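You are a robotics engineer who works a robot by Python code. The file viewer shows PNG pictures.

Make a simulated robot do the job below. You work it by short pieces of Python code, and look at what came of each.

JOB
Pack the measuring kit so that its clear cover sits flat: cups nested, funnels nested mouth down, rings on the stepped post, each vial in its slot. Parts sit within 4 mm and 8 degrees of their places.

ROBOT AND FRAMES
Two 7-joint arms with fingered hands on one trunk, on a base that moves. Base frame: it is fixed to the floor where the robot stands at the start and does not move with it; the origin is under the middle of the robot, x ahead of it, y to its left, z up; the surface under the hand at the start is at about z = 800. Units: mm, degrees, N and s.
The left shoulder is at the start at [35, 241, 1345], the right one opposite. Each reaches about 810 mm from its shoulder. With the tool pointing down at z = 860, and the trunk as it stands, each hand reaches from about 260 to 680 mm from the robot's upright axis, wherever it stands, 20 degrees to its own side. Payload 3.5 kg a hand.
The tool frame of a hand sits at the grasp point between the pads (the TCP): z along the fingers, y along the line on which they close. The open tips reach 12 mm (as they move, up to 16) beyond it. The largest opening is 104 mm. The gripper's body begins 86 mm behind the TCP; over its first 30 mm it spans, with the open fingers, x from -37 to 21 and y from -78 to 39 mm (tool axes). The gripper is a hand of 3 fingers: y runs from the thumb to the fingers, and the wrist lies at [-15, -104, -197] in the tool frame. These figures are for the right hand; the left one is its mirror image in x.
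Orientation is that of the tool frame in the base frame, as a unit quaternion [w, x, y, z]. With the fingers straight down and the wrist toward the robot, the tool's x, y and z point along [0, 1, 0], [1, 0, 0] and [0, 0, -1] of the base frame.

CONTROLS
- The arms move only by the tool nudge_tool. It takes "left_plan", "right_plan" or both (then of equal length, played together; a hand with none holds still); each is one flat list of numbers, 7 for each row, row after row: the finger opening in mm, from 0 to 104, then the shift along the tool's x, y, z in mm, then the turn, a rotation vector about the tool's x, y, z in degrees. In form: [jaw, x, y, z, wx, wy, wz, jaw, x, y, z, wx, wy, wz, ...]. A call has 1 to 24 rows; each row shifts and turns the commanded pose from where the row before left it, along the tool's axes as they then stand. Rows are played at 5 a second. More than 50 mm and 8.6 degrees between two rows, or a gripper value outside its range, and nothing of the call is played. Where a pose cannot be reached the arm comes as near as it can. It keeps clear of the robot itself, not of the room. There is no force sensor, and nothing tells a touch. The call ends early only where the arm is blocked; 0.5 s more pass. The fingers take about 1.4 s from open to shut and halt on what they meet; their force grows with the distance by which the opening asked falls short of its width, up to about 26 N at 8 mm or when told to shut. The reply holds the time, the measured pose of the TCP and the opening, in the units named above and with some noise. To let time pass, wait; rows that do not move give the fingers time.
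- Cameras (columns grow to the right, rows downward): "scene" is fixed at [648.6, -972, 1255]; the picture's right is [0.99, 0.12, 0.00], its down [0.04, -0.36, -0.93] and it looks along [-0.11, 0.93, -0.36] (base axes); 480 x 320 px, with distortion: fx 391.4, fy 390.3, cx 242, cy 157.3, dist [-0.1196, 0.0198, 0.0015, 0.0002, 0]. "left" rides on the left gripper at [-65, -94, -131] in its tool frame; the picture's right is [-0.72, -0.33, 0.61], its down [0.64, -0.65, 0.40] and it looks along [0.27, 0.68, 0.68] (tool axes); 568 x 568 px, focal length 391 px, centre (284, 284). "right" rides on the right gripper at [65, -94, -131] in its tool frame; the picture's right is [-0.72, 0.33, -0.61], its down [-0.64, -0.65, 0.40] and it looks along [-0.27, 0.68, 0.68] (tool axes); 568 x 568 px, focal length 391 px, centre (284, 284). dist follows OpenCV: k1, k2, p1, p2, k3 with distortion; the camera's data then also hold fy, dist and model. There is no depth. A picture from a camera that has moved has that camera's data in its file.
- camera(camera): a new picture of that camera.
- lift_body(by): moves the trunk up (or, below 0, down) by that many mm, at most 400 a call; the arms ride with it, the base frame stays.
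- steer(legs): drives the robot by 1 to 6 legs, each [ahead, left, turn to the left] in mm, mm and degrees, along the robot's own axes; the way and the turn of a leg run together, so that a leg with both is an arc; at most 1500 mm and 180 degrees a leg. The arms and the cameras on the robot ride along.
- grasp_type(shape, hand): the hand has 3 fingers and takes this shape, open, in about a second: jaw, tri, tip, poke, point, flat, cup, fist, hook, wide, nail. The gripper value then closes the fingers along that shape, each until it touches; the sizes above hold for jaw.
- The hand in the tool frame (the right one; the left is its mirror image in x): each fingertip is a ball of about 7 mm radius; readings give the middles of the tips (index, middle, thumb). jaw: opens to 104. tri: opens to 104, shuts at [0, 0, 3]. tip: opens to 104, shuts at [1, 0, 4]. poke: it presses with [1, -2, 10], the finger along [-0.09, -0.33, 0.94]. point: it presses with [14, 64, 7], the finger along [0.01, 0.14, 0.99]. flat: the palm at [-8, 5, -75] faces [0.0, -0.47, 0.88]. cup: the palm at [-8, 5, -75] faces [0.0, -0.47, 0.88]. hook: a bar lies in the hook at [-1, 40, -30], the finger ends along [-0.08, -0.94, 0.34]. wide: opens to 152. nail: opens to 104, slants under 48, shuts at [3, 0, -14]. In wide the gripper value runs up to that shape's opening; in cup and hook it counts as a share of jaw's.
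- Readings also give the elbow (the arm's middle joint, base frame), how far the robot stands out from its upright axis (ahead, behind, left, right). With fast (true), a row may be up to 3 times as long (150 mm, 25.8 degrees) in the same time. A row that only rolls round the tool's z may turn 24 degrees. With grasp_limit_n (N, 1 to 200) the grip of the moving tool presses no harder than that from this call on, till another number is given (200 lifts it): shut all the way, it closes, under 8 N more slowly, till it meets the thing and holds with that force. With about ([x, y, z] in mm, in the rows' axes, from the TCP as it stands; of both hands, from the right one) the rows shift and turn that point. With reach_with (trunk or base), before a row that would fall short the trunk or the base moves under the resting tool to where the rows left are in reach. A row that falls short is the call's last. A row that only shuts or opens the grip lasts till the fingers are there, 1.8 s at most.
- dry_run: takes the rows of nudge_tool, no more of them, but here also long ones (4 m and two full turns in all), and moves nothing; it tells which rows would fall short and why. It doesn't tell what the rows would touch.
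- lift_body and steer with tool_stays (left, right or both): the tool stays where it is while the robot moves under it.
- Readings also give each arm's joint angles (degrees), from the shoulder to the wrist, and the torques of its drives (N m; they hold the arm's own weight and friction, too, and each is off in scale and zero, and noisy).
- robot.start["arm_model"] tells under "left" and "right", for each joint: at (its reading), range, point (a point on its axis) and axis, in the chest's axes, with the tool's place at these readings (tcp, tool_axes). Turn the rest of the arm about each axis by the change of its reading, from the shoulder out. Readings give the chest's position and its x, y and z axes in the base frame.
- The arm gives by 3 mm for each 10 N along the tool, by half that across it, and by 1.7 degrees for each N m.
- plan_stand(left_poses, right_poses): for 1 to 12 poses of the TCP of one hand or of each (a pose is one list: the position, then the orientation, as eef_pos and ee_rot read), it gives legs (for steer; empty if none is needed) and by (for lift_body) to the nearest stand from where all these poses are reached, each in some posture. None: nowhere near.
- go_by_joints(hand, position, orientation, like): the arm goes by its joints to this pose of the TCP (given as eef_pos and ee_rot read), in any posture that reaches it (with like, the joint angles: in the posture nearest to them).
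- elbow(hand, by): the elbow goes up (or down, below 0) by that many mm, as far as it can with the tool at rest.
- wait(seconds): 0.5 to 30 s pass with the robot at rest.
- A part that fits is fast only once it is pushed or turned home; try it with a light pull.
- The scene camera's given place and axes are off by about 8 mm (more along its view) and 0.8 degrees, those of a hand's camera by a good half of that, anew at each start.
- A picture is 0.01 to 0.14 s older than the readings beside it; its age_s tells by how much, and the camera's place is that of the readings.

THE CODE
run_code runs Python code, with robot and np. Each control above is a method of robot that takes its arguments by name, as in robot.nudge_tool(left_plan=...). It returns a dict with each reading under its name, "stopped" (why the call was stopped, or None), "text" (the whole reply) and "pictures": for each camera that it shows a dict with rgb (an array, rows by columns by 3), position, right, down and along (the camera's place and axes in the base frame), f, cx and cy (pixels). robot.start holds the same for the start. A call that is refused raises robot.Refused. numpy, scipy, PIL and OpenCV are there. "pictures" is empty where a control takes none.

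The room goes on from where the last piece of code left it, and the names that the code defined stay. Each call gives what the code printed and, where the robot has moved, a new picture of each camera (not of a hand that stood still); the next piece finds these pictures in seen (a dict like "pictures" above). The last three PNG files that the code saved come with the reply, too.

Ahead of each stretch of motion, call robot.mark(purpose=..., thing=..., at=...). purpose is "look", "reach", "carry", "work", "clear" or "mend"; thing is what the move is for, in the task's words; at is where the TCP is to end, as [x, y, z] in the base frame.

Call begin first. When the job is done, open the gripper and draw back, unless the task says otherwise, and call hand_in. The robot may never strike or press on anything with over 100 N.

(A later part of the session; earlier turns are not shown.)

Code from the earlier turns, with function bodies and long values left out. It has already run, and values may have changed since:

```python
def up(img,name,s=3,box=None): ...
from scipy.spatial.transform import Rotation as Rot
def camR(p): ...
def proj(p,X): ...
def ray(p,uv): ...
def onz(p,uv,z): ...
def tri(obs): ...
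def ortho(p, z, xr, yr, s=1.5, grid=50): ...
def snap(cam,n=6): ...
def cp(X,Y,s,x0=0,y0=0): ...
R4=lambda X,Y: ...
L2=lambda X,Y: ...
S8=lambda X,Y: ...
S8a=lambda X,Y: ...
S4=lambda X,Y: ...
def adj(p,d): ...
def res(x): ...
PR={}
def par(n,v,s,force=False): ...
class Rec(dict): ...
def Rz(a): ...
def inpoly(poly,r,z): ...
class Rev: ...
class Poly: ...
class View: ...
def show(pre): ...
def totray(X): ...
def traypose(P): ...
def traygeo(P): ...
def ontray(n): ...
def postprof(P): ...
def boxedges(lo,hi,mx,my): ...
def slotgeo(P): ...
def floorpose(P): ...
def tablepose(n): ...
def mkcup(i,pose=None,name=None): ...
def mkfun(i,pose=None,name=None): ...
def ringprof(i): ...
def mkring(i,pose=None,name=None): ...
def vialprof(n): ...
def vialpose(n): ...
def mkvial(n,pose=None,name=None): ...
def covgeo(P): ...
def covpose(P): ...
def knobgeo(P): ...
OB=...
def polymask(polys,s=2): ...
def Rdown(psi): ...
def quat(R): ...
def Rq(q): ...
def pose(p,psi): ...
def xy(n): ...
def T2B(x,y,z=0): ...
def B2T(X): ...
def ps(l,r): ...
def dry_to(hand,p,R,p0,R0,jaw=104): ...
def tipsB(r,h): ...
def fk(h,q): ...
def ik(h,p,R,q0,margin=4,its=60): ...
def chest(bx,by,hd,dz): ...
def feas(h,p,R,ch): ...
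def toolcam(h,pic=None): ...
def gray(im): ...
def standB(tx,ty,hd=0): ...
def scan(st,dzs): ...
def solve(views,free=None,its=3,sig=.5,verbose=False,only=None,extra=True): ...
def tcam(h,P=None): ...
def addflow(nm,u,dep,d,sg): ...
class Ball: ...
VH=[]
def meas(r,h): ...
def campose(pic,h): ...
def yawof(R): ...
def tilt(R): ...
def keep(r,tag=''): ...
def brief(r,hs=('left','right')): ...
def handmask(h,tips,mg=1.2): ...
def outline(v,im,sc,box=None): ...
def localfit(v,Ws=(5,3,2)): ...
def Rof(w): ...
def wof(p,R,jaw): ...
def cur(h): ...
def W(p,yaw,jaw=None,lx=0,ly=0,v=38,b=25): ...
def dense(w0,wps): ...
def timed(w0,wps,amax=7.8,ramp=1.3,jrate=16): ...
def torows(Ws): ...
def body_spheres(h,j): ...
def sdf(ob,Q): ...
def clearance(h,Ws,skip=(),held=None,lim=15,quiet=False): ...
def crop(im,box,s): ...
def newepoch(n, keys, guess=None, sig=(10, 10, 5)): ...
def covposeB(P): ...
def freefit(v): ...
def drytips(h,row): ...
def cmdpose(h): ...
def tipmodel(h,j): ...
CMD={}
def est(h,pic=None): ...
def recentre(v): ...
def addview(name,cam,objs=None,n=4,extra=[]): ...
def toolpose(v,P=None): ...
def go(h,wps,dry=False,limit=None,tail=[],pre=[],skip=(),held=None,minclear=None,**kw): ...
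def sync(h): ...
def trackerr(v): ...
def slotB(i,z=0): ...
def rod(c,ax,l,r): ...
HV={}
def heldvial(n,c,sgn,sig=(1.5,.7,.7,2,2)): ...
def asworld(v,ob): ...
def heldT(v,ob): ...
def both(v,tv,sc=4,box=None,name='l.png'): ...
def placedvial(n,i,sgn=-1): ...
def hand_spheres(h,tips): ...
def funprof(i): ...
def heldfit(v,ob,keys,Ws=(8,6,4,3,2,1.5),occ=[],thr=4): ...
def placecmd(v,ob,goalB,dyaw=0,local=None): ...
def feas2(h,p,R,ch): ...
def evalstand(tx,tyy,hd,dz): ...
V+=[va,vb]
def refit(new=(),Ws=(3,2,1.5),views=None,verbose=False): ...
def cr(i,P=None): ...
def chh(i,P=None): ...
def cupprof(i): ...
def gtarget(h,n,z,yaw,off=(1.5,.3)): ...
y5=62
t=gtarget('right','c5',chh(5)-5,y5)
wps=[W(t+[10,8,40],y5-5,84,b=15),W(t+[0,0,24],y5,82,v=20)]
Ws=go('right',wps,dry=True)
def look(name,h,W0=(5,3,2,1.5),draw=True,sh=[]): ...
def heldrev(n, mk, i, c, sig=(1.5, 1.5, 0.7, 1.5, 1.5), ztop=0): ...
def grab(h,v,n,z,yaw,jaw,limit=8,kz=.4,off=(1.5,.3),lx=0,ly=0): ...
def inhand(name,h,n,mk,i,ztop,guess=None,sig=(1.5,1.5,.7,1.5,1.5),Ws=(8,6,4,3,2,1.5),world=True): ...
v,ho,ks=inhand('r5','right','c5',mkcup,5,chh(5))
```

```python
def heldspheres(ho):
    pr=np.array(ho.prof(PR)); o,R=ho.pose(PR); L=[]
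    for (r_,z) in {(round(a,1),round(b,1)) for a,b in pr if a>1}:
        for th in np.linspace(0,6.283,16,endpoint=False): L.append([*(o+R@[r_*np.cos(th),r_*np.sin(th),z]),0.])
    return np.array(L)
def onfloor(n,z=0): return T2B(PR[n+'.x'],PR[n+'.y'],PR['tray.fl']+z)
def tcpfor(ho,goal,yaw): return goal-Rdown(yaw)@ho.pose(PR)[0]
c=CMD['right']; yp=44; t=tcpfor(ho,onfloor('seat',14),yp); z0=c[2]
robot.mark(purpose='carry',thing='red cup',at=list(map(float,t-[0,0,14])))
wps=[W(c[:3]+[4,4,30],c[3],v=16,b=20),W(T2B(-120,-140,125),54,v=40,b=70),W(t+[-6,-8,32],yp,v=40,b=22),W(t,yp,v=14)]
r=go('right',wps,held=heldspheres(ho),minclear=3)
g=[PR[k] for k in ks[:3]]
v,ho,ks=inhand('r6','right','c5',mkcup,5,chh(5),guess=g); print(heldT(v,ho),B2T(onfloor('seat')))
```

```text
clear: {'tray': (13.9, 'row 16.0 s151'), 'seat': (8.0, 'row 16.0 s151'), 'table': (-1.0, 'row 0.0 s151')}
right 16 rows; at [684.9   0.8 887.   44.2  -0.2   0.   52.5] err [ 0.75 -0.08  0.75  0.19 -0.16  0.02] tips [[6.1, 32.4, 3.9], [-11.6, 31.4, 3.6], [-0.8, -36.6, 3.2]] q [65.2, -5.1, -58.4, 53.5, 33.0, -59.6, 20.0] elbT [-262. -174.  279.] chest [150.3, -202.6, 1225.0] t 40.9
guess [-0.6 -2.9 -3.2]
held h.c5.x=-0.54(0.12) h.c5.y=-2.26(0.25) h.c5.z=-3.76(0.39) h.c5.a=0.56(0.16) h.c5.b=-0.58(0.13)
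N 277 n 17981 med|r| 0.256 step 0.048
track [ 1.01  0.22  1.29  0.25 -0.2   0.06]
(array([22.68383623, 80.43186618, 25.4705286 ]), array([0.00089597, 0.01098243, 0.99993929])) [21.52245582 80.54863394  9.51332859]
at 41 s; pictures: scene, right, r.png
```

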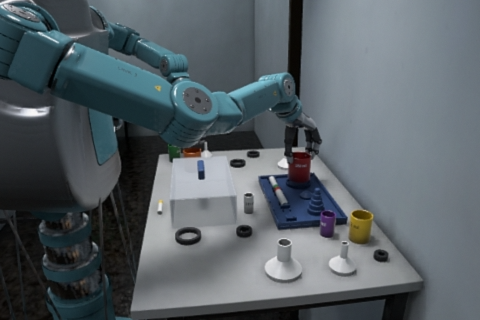

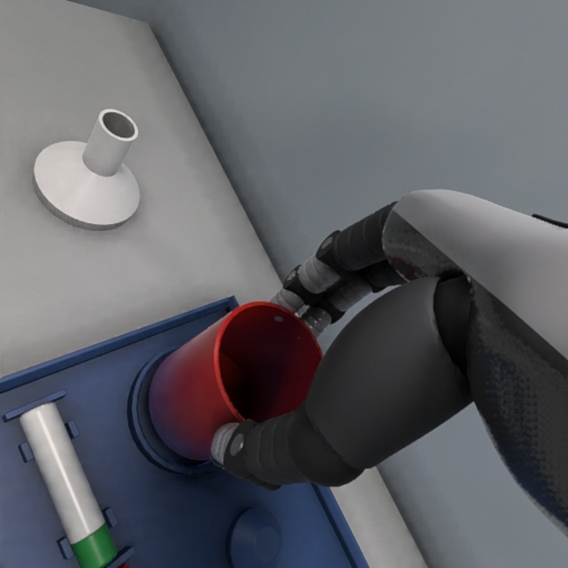

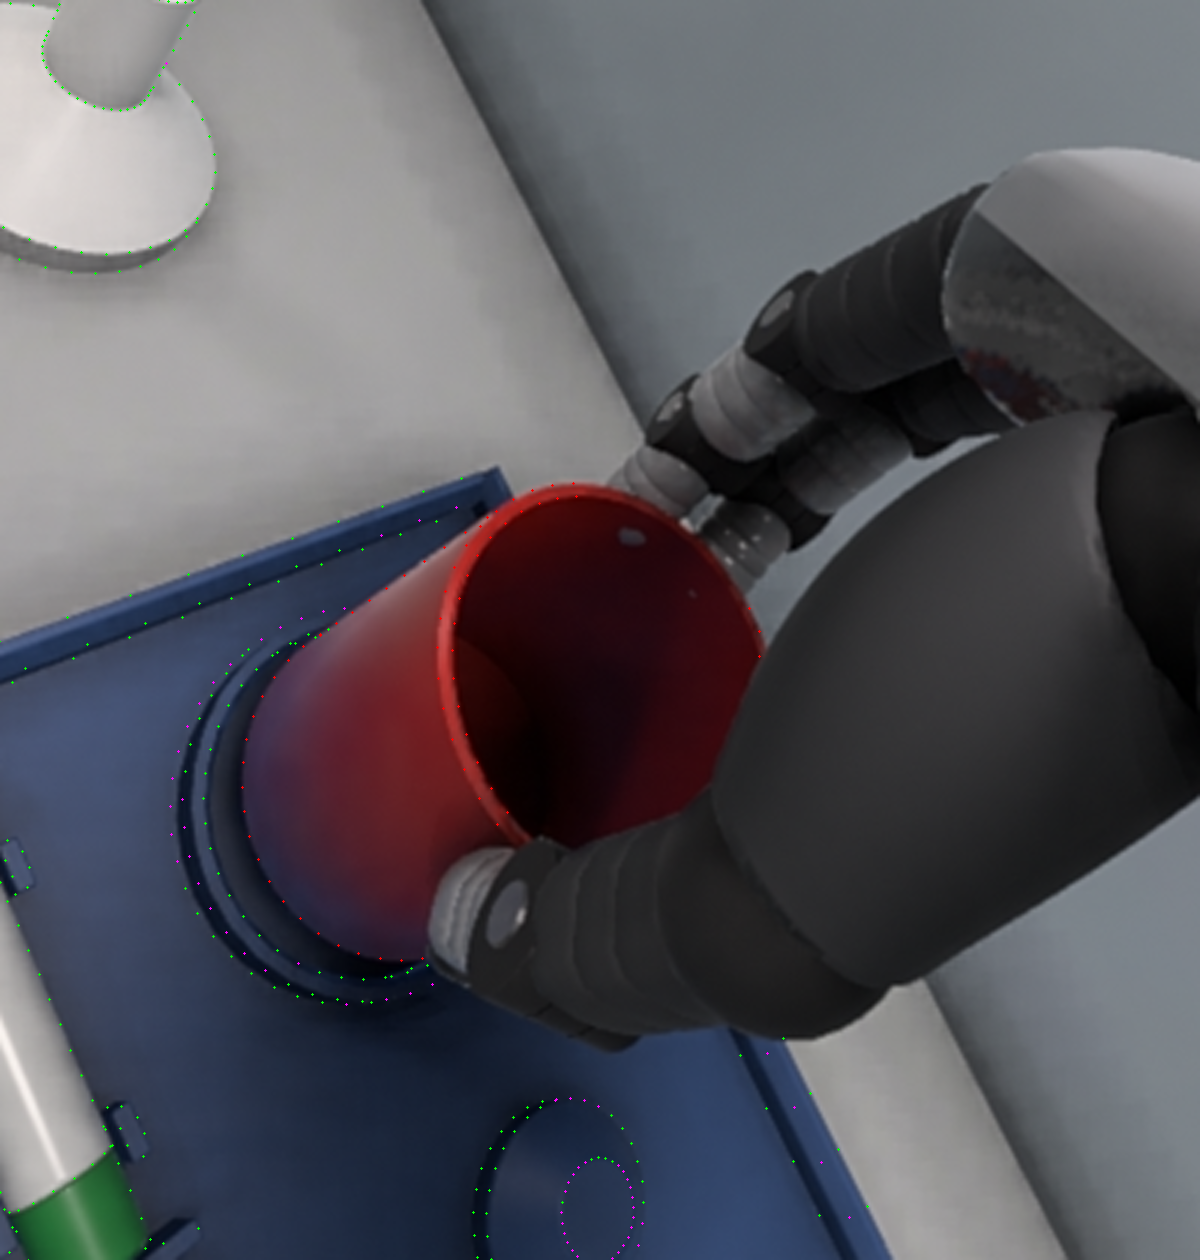

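```python
par('seat.ro',34.1,.3,True); par('seat.ri',31.6,.3,True); PR['seat.x']=22; par('slot.ph',6.2,.5,True); par('cone.h0',3.5,.7,True)
def remeasure(Wl=(2.5,1.5),vs=None):
    for W_ in Wl:
        for u in (vs or V): u.measure(W_)
        solve(V+VH,its=2,verbose=True)
remeasure(); show(['seat.','cone.','post.','slot.','tray.']); print(heldT(v,ho),B2T(onfloor('seat')))
both(v,HV[v.name],name='r.png',sc=4,box=(100,280,340,520))
```

```text
N 277 n 18644 med|r| 0.266 step 0.231
N 277 n 18086 med|r| 0.249 step 0.113
seat. x=21.56(0.09) y=80.32(0.09) ri=31.32(0.06) ro=33.90(0.06) h=6.22(0.08)
cone. x=21.76(0.09) y=0.06(0.06) r=16.82(0.05) h0=4.90(0.08) h=13.68(0.12) rt=7.64(0.08)
post. x=21.79(0.10) y=-78.82(0.08) r0=19.91(0.05) dr=3.56(0.02) dh=11.80(0.02) ht=11.94(0.10)
slot. x=-45.23(0.09) h=8.52(0.13) t=2.66(0.09) hw=11.74(0.11) s0=113.92(0.17) s1=38.94(0.11) s2=-50.93(0.09) s3=-110.87(0.12) pl=3.70(0.06) pt=2.49(0.05) ph=6.15(0.12) p0=97.47(0.21) p1=55.46(0.15) p2=19.46(0.16) p3=-31.42(0.15) p4=-64.35(0.15) p5=-97.28(0.15) g0=8.02(0.07) g1=8.97(0.11) g2=7.12(0.10)
tray. x=681.39(0.27) y=-85.04(0.18) yaw=13.96(0.05) hx=79.91(0.08) hy=129.87(0.10) h=17.92(0.07) t=5.27(0.07) fl=9.25(0.07)
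(array([22.545125  , 80.27875185, 25.30743976]), array([0.00085586, 0.01150445, 0.99993346])) [21.55501766 80.31741962  9.24801362]
at 41 s; pictures: r.png
```

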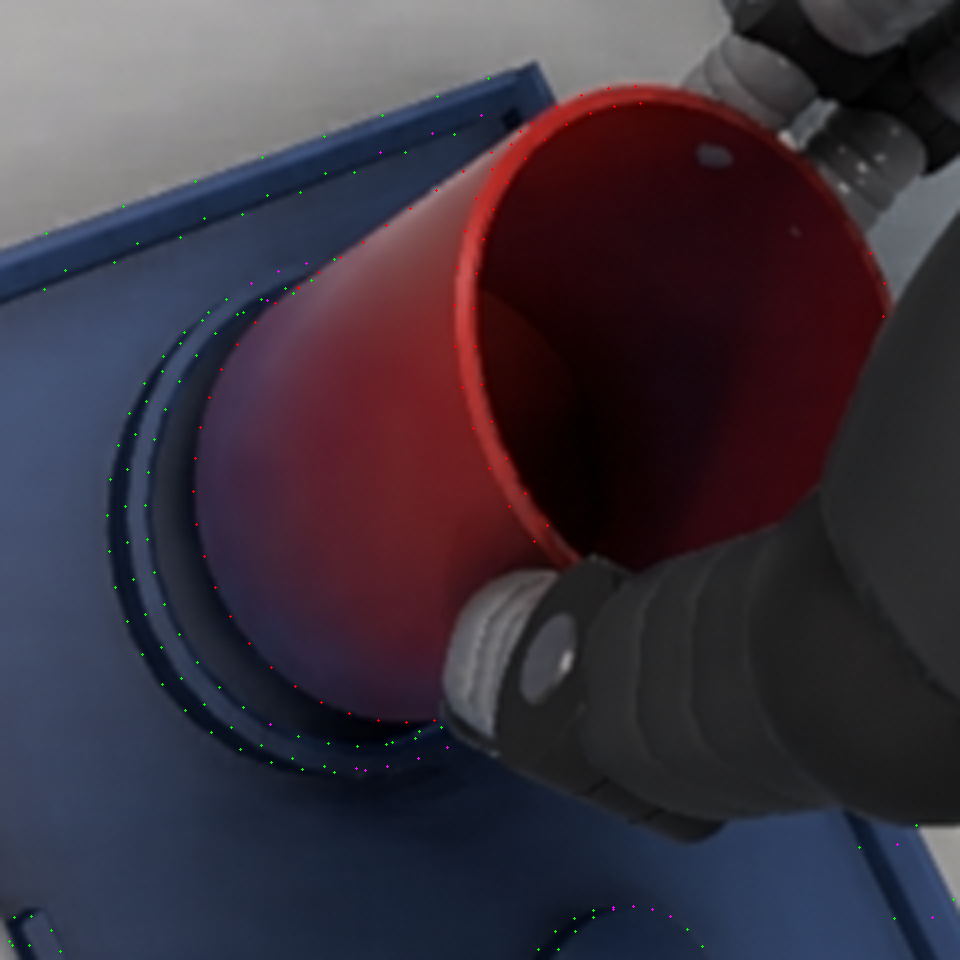

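```python
c=CMD['right']; t=placecmd(v,ho,onfloor('seat',.3))
r=go('right',[W([t[0],t[1],t[2]+9],c[3],v=6,b=2),W(t,c[3],v=5)])
v,ho,ks=inhand('r7','right','c5',mkcup,5,chh(5),guess=[PR[k] for k in ks[:3]]); print(heldT(v,ho),B2T(onfloor('seat')))
```

```text
clear: {}
right 4 rows; at [682.3   0.3 871.6  44.2  -0.3   0.   52.2] err [-0.8  -0.41  1.1   0.21 -0.27  0.05] tips [[6.1, 32.4, 3.9], [-10.7, 32.0, 4.1], [-0.8, -36.6, 3.2]] q [67.5, -3.4, -67.5, 52.3, 38.5, -54.8, 24.4] elbT [-256. -183.  288.] chest [150.3, -203.5, 1225.1] t 42.0
guess [-0.5 -2.3 -3.8]
held h.c5.x=-0.95(0.13) h.c5.y=-2.42(0.28) h.c5.z=-4.20(0.46) h.c5.a=0.73(0.19) h.c5.b=0.22(0.15)
N 283 n 18485 med|r| 0.249 step 0.047
track [-0.21 -0.28  1.23  0.25 -0.3   0.04]
(array([19.94282911, 80.43891063, 10.12954293]), array([ 0.00873863, -0.00016933,  0.9999618 ])) [21.4914759  80.22518906  9.235256  ]
at 42 s; pictures: scene, right, r.png
```

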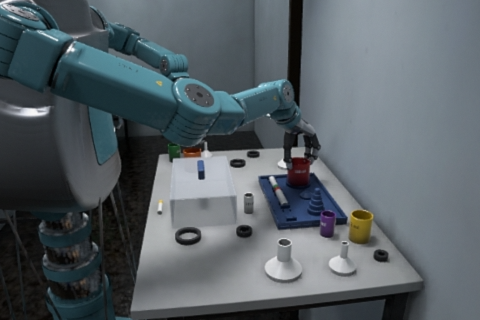

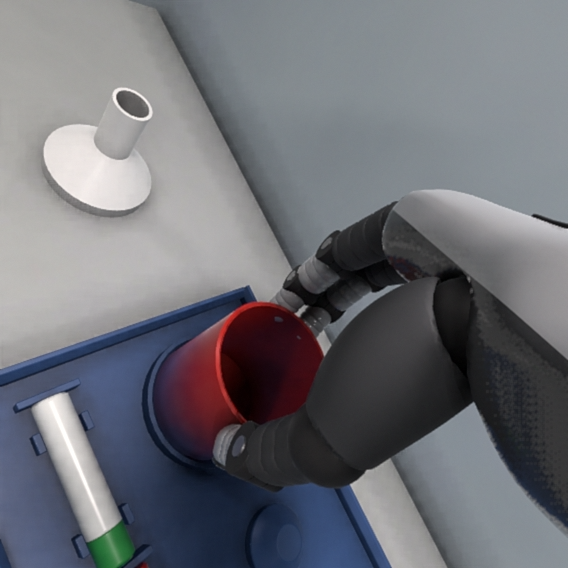

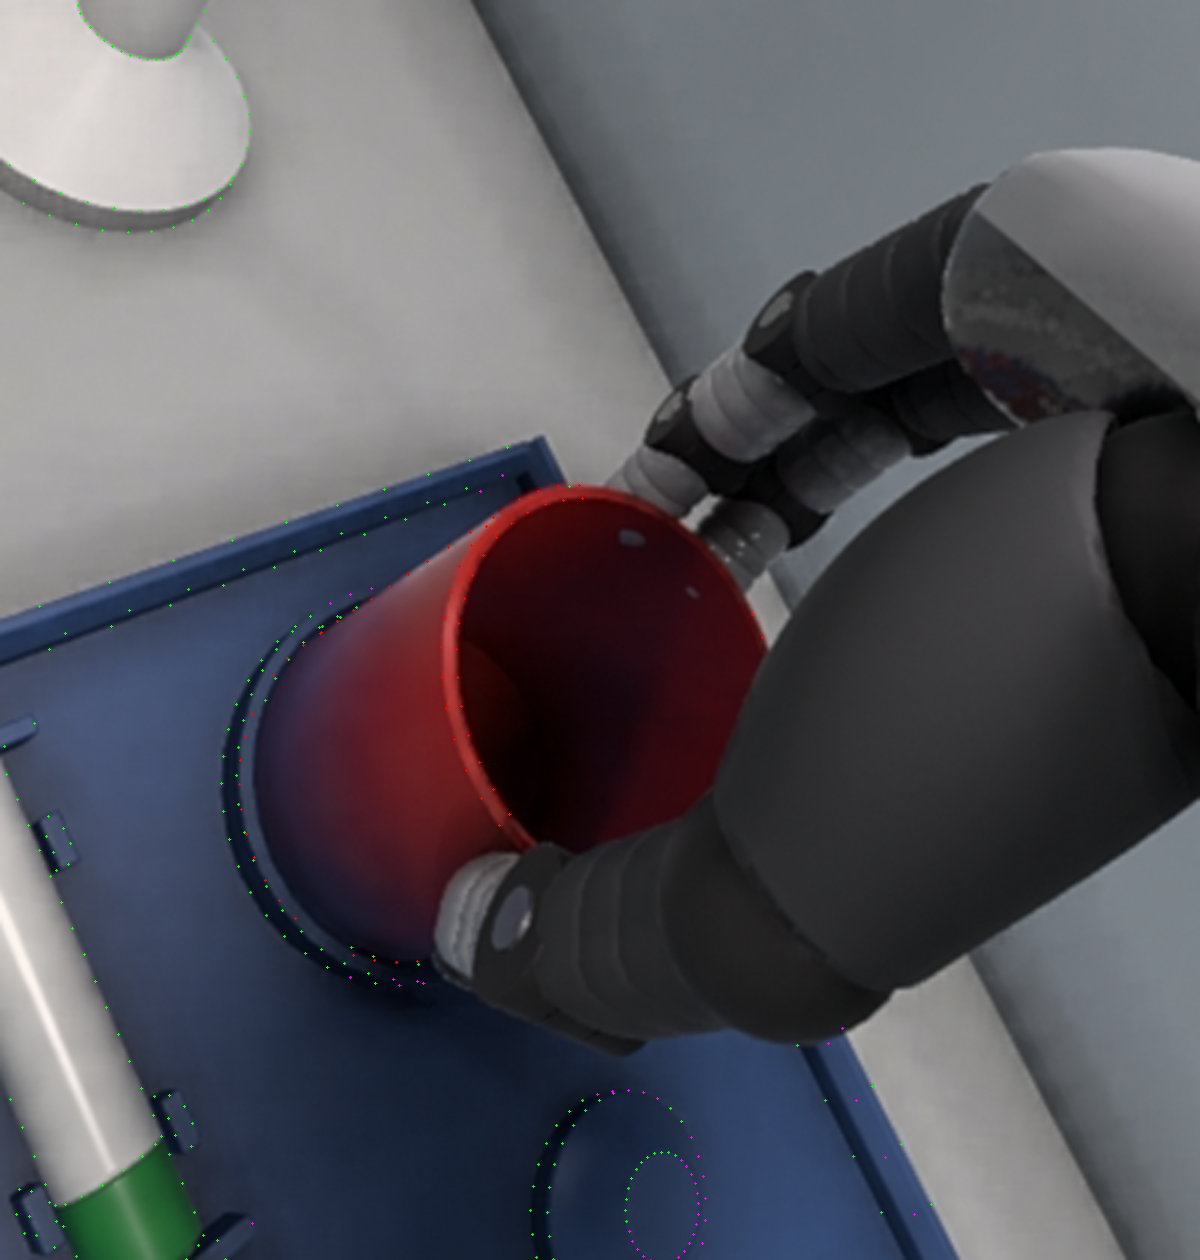

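```python
robot.mark(purpose='clear',thing='red cup',at=list(map(float,CMD['right'][:3]+[0,0,30])))
r=go('right',[],tail=[72])
def placed(n,mk,i,base,z=0,zs=.3,tilts=.3,xys=1.2):
    for k,v_,s in[('x',PR[base+'.x'],xys),('y',PR[base+'.y'],xys),('z',z,zs),('a',0,tilts),('b',0,tilts)]: par(f'p.{n}.{k}',v_,s,True)
    def ps(P):
        o,R=floorpose(P); return o+R@[P[f'p.{n}.x'],P[f'p.{n}.y'],P[f'p.{n}.z']],R@Rot.from_rotvec(np.radians([P[f'p.{n}.a'],P[f'p.{n}.b'],0])).as_matrix()
    OB[n]=mk(i,ps)
placed('c5',mkcup,5,'seat',0,2,2); OB['c5'].circ=[2,3]
v=look('r8','right',sh=['p.c5.'])
c=CMD['right']; y3=-46; t3=gtarget('right','c3',chh(3)-2,y3)
wps=[W(c[:3]+[0,0,34],c[3],72,v=18,b=22),W(T2B(40,-70,112),0,66,b=60),W(t3+[-6,8,44],y3+3,62,b=14),W(t3+[0,0,26],y3,62,v=20)]
Ws=go('right',wps,dry=True)
Wf=timed(Ws[-1],[W(t3,y3,60)]); clearance('right',Wf,skip=('c3',),lim=30)
```

```text
right 1 rows; at [682.1   0.7 870.6  44.2  -0.1   0.2  70.5] err [-1.06 -0.01  0.16  0.21 -0.06  0.23] tips [[6.1, 43.3, 4.7], [-10.7, 43.2, 3.8], [0.5, -43.7, 3.0]] q [67.4, -3.4, -67.5, 52.2, 38.6, -54.8, 24.3] elbT [-258. -183.  287.] chest [150.4, -203.2, 1225.0] t 43.2
N 294 n 18940 med|r| 0.246 step 0.068
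track [-0.93 -0.39 -0.21  0.26 -0.05  0.17]
p.c5. x=21.20(0.99) y=80.67(0.30) z=0.24(0.76) a=0.23(0.24) b=-0.02(0.41)
clear: {'c5': (3.9, 'row 0.0 s75')}
DRY 15 every row is in reach
clear: {'c1': (21.5, 'row 2.0 s78'), 'wall': (22.6, 'row 0.0 s7')}
at 43 s; pictures: scene, right, r.png
```

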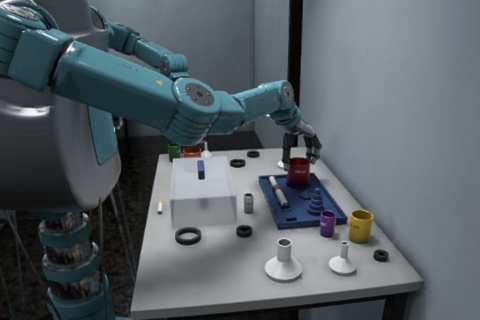

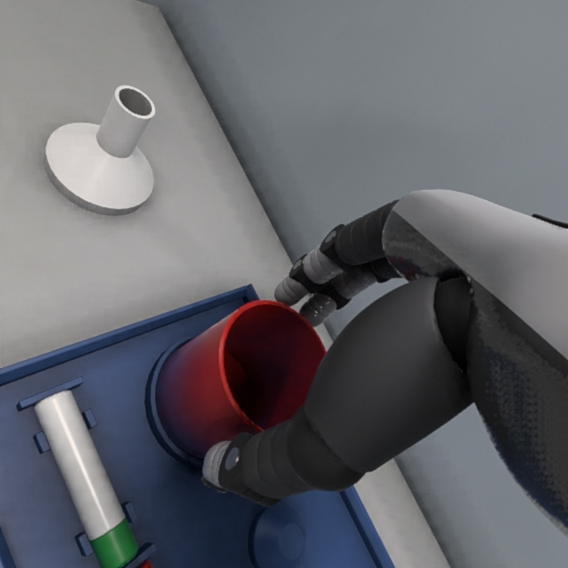

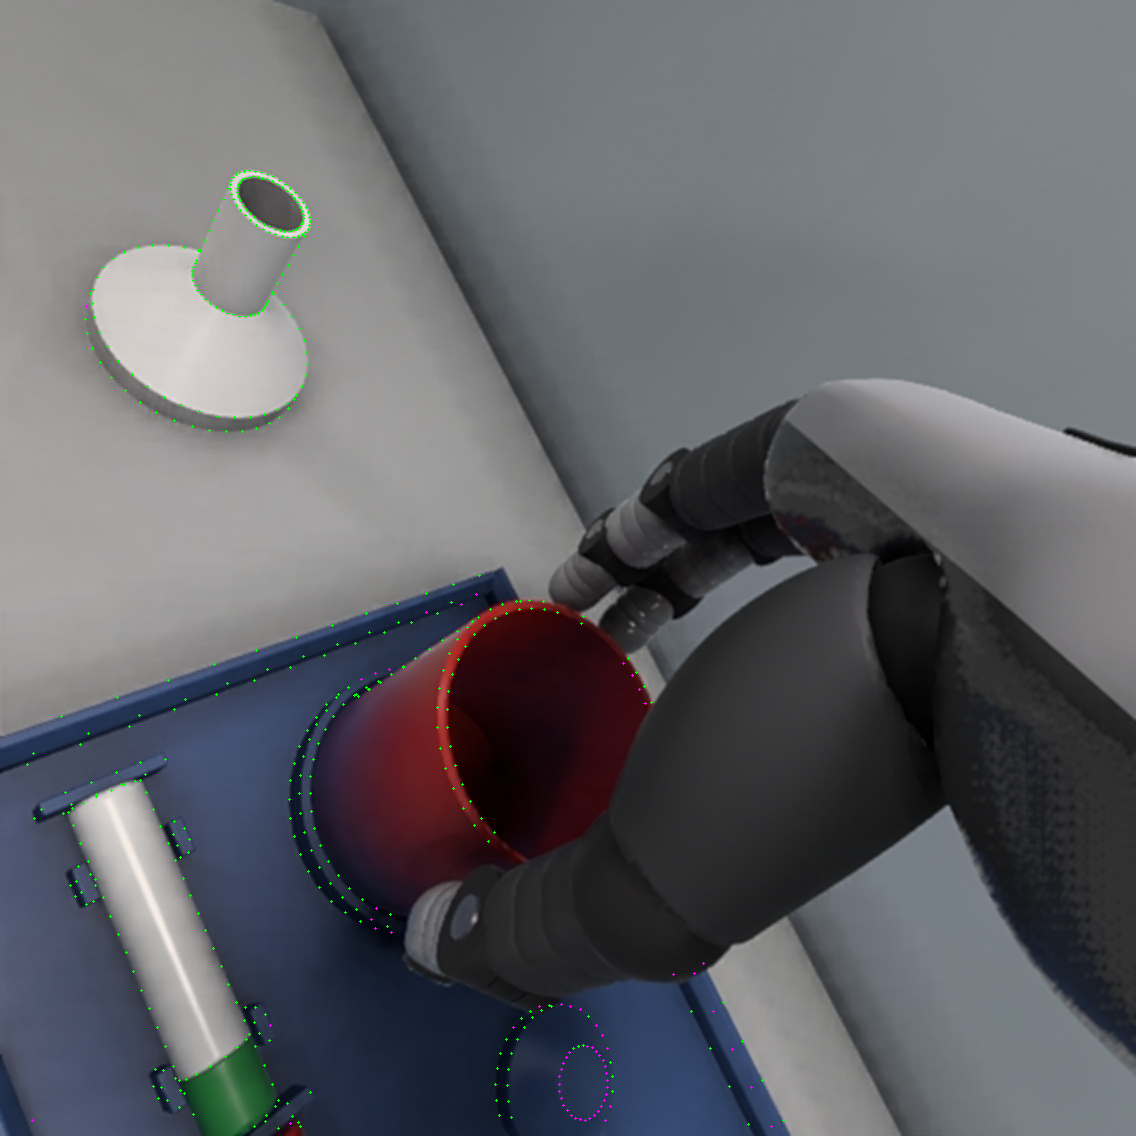

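```python
robot.mark(purpose='reach',thing='yellow cup',at=list(map(float,t3)))
r=go('right',wps,minclear=2)
v3=look('r9','right',sh=['c3.','c1.','r0.'])
v=look('l10','left',sh=['c4.'],draw=False)
y4=CMD['left'][3]; print(gtarget('left','c4',chh(4)-2,y4),CMD['left'])
```

```text
clear: {'c5': (3.9, 'row 0.0 s75')}
right 15 rows; at [ 809.5 -248.6  881.9  -46.     0.1    0.4   62.5] err [-0.04 -1.25  0.13 -0.01  0.08  0.37] tips [[6.3, 38.7, 4.4], [-11.0, 39.3, 3.5], [0.1, -40.0, 3.5]] q [73.9, 0.8, -59.2, 30.9, 16.0, -83.0, 89.7] elbT [-240. -208.  319.] chest [150.4, -203.2, 1225.2] t 46.7
N 300 n 19235 med|r| 0.247 step 0.058
track [-0.38 -1.25  0.38 -0.06  0.11  0.31]
c3. x=808.68(0.31) y=-248.63(0.23) r=20.61(0.10) h=57.61(0.15) rb=21.98(0.13)
c1. x=741.33(0.27) y=-236.46(0.20) r=15.31(0.06) h=49.62(0.12) rb=14.32(0.08)
r0. x=840.64(0.36) y=-316.31(0.30) r=13.72(0.09) ri=6.42(0.13)
N 306 n 20596 med|r| 0.249 step 0.069
track [ 0.16  0.13 -0.62  0.01  0.02 -0.02]
c4. x=369.31(0.27) y=90.61(0.22) r=26.38(0.06) h=61.14(0.24) rb=26.30(0.09)
[368.02916739  89.78405446 859.86521176] [365.44815018  88.84973845 904.84539077 -45.82405131   0.13377708  -0.07643007  72.        ]
at 47 s; pictures: scene, right, r.png
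```

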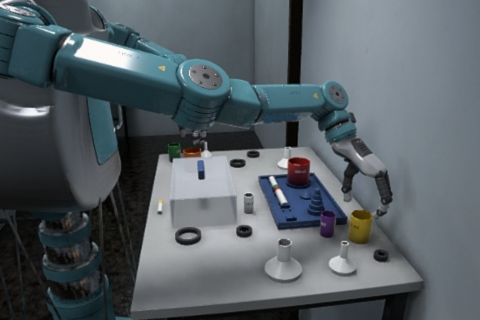

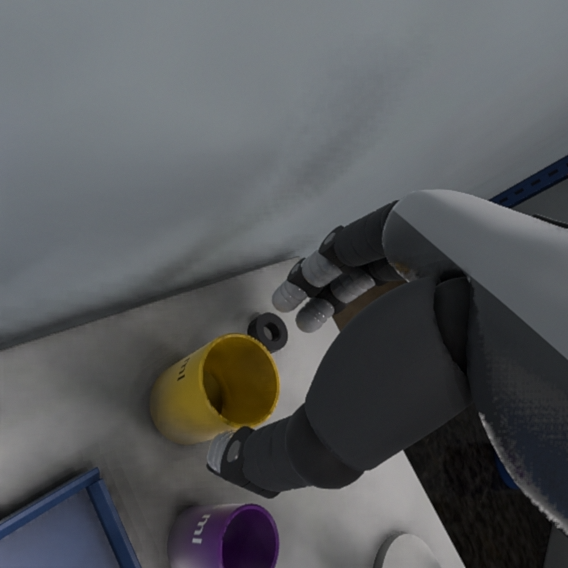

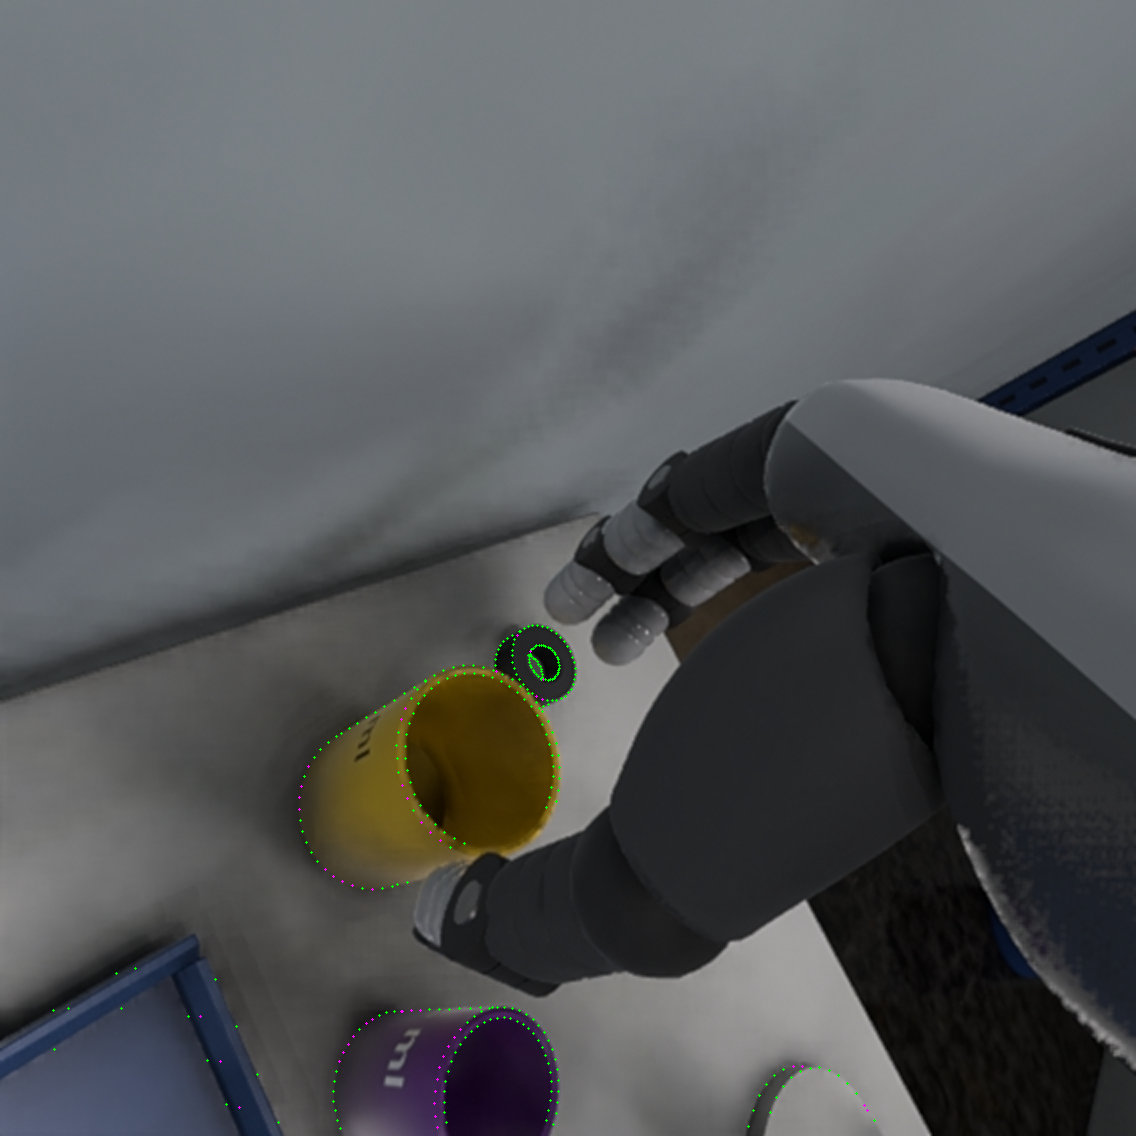

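```python
robot.mark(purpose='reach',thing='orange cup',at=list(map(float,gtarget('left','c4',chh(4)-2,y4))))
r=grab('left',v,'c4',chh(4)-2,y4,68,off=(1.5,-1.2)); OB.pop('c4')
v,ho,ks=inhand('l11','left','c4',mkcup,4,chh(4))
c=CMD['left']; yp=-16
def stacktop(): return max(PR[f'p.c{i}.z']+chh(i) for i in range(6) if f'p.c{i}.z' in PR)
def overcup(n,z): return T2B(PR[f'p.{n}.x'],PR[f'p.{n}.y'],PR['tray.fl']+z)
t=tcpfor(ho,overcup('c5',stacktop()+7),yp)
wps=[W(c[:3]+[4,0,36],c[3],v=16,b=22),W(T2B(-140,215,150),-36,v=40,b=70),W(t+[-10,4,14],yp,v=36,b=16),W(t,yp,v=12)]
Ws=go('left',wps,held=heldspheres(ho),dry=True)
```

```text
clear: {}
left 6 rows; at [369.4  89.8 859.5 -45.8   0.   -0.1  47.4] err [ 0.39  1.2  -0.6   0.03  0.04 -0.11] tips [[-6.5, 29.2, 4.1], [11.1, 29.6, 4.0], [1.1, -33.7, 3.3]] q [29.7, 76.9, -56.9, 130.9, 63.8, -38.0, -8.8] elbT [-474.  543.  343.] chest [150.4, -203.3, 1225.2] t 49.0
guess [ 0.5 -0.6 -2.4]
held h.c4.x=1.37(0.13) h.c4.y=-2.02(0.24) h.c4.z=-2.47(0.38) h.c4.a=-0.27(0.17) h.c4.b=0.05(0.13)
N 312 n 21597 med|r| 0.251 step 0.045
track [ 0.11  0.75 -0.92  0.    0.13 -0.1 ]
clear: {'c5': (6.9, 'row 14.0 s107'), 'table': (0.6, 'row 0.0 s108')}
DRY 14 every row is in reach
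at 49 s; pictures: scene, left, l.png
```

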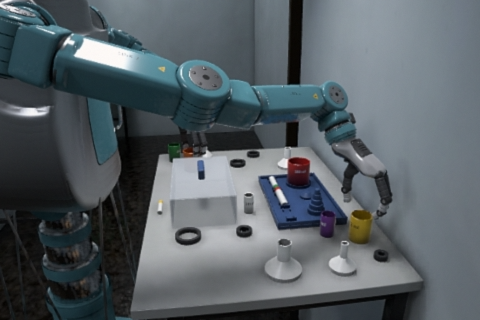

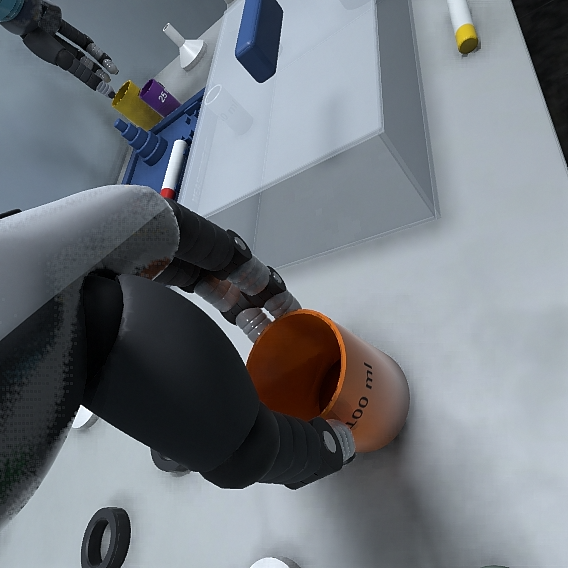

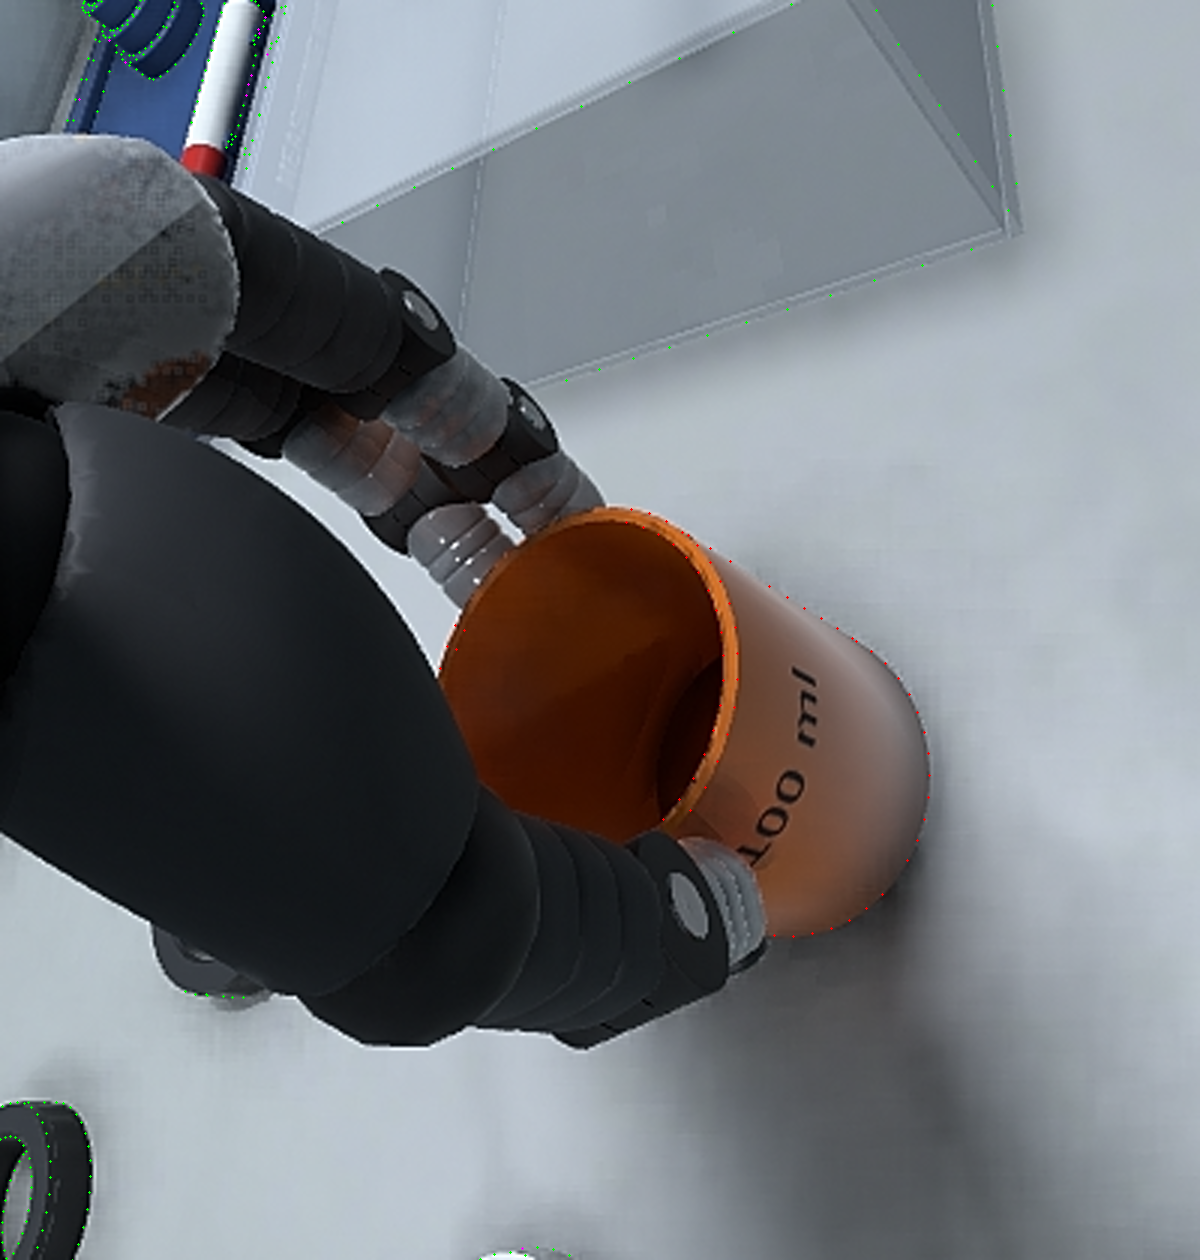

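```python
robot.mark(purpose='carry',thing='orange cup',at=list(map(float,t-[0,0,54])))
r=go('left',wps,held=heldspheres(ho),minclear=3)
v,ho,ks=inhand('l12','left','c4',mkcup,4,chh(4),guess=[PR[k] for k in ks[:3]]); print(heldT(v,ho)); show(['p.c5.'])
```

```text
clear: {'c5': (6.9, 'row 14.0 s107'), 'table': (0.6, 'row 0.0 s108')}
left 14 rows; at [684.8  -3.1 942.5 -15.9  -0.1   0.1  45.5] err [ 1.1   0.36  1.61  0.12 -0.15  0.11] tips [[-5.5, 29.7, 4.3], [10.8, 29.8, 3.8], [-0.6, -31.9, 2.7]] q [66.6, 19.1, -57.8, 78.9, 45.8, -67.8, 18.8] elbT [-266.  330.  289.] chest [150.5, -203.2, 1224.6] t 52.2
guess [ 1.4 -2.  -2.5]
held h.c4.x=1.75(0.12) h.c4.y=-0.95(0.25) h.c4.z=-3.04(0.36) h.c4.a=-0.36(0.18) h.c4.b=-1.02(0.13)
N 318 n 22454 med|r| 0.251 step 0.043
track [ 0.97 -0.25  1.01  0.11 -0.1   0.05]
(array([22.79567035, 78.9070674 , 82.99736088]), array([0.00148459, 0.01873448, 0.99982339]))
p.c5. x=20.55(0.41) y=80.47(0.18) z=0.74(0.33) a=0.10(0.16) b=0.16(0.26)
at 52 s; pictures: scene, left, l.png
```

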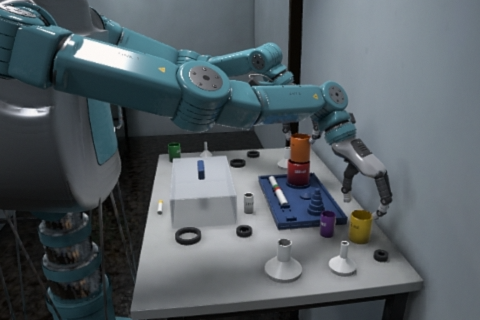

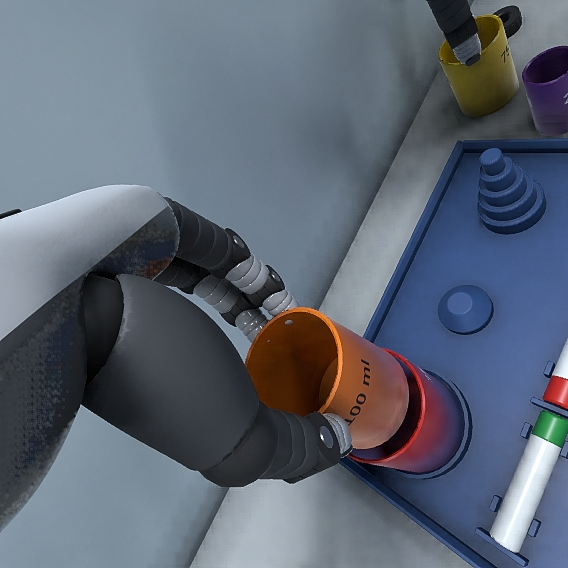

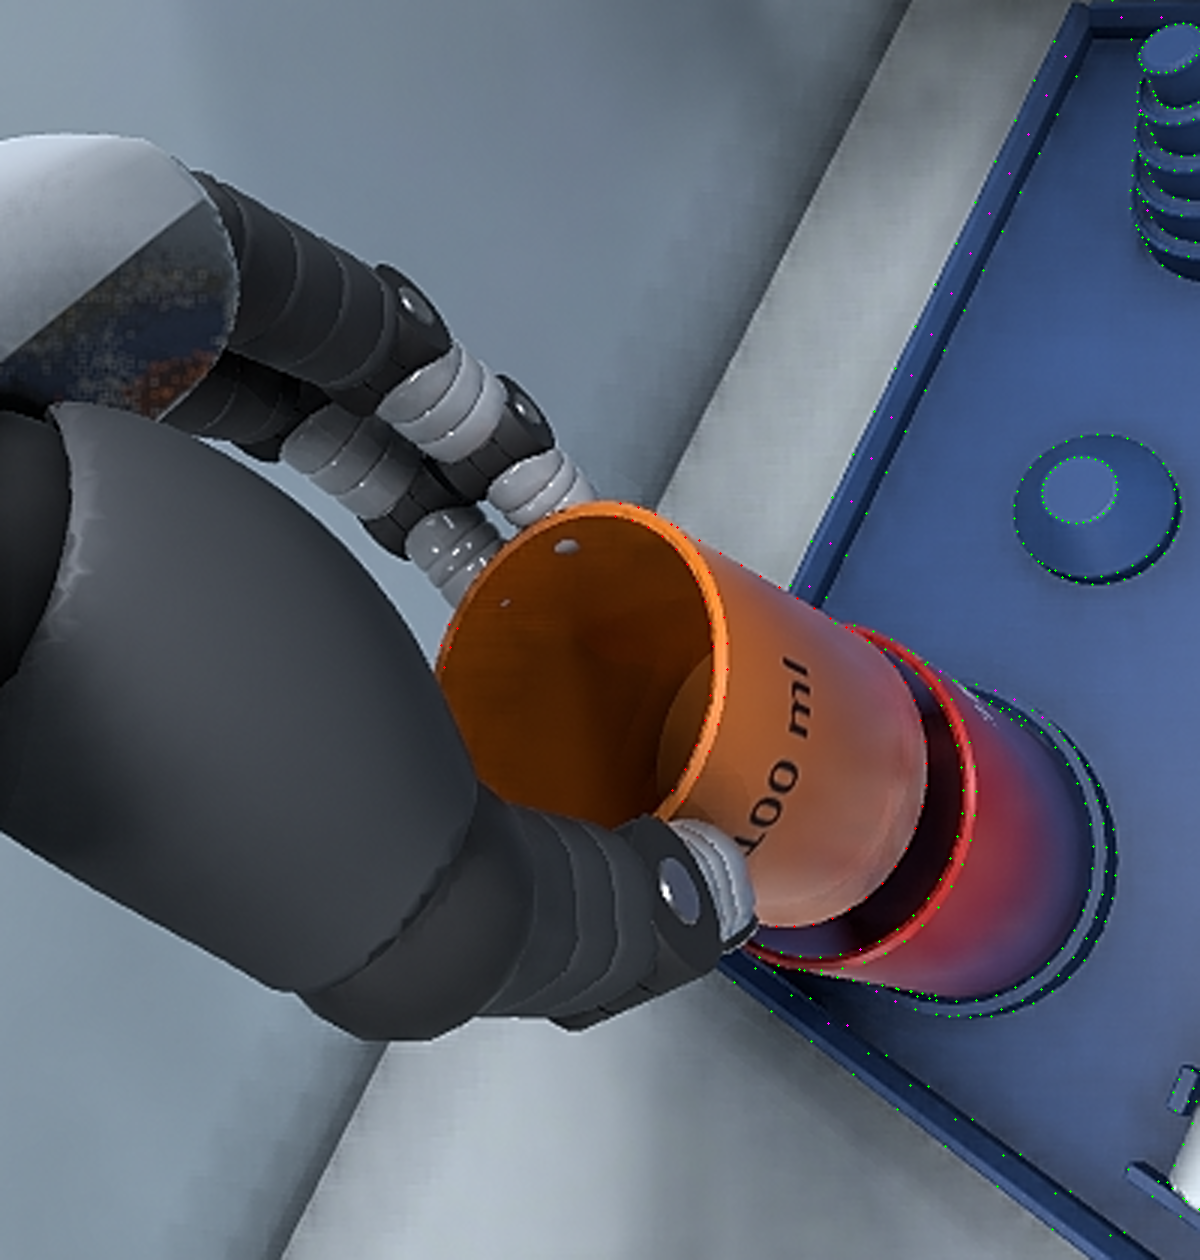

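```python
def topof(n):
    ob=OB[n]; o,R=ob.pose(PR); return o+R[:,2]*max(z for _,z in ob.prof(PR))
def aim(v,ho,goal,decay=.5,local=None):
    e=trackerr(v)[:3]; return placecmd(v,ho,goal,0,local)+e*[decay,decay,0]
def step(h,v,ho,goal,decay=.5,vv=4,local=None,first=None):
    c=CMD[h]; t=aim(v,ho,goal,decay,local); print('shift',(t-c[:3]).round(2)); dz=c[2]-t[2]
    if first is None: first=min(3,dz*.5)
    return go(h,[W([t[0],t[1],c[2]-first],c[3],lx=c[4],ly=c[5],v=3,b=1.5),W(t,c[3],lx=c[4],ly=c[5],v=vv)])
def recheck(name,h,n,mk,i,zt,tgt):
    global v,ho,ks
    v,ho,ks=inhand(name,h,n,mk,i,zt,guess=[PR[k] for k in ks[:3]],sig=(1.5,1.5,.4,1.5,1.5),Ws=(5,3,2,1.5)); a,ax=heldT(v,ho); print('foot',a.round(2),'axis',np.degrees(ax[:2]).round(2),'target',B2T(tgt()).round(2),'off',(a-B2T(tgt())).round(2))
r=step('left',v,ho,topof('c5')+Rz(14)@[0,-.3,2.2])
recheck('l13','left','c4',mkcup,4,chh(4),lambda:topof('c5'))
```

```text
shift [-1.8   0.49 -5.81]
clear: {}
left 3 rows; at [683.2  -3.2 935.5 -15.9  -0.2   0.2  45.5] err [ 1.28 -0.23  0.49  0.14 -0.19  0.21] tips [[-5.5, 29.7, 4.3], [10.8, 29.8, 3.8], [-0.6, -31.9, 2.7]] q [65.8, 19.4, -57.9, 78.9, 45.4, -67.1, 18.8] elbT [-266.  329.  287.] chest [150.6, -203.3, 1224.6] t 53.1
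guess [ 1.7 -0.9 -3. ]
held h.c4.x=1.72(0.11) h.c4.y=-0.96(0.21) h.c4.z=-3.10(0.29) h.c4.a=-0.41(0.17) h.c4.b=-1.04(0.13)
N 324 n 23301 med|r| 0.246 step 0.045
track [ 1.63  0.06 -0.11  0.12 -0.19  0.15]
foot [22.03 79.95 76.1 ] axis [-0.08  1.07] target [20.65 80.31 75.07] off [ 1.38 -0.37  1.02]
at 53 s; pictures: scene, left, l.png
```

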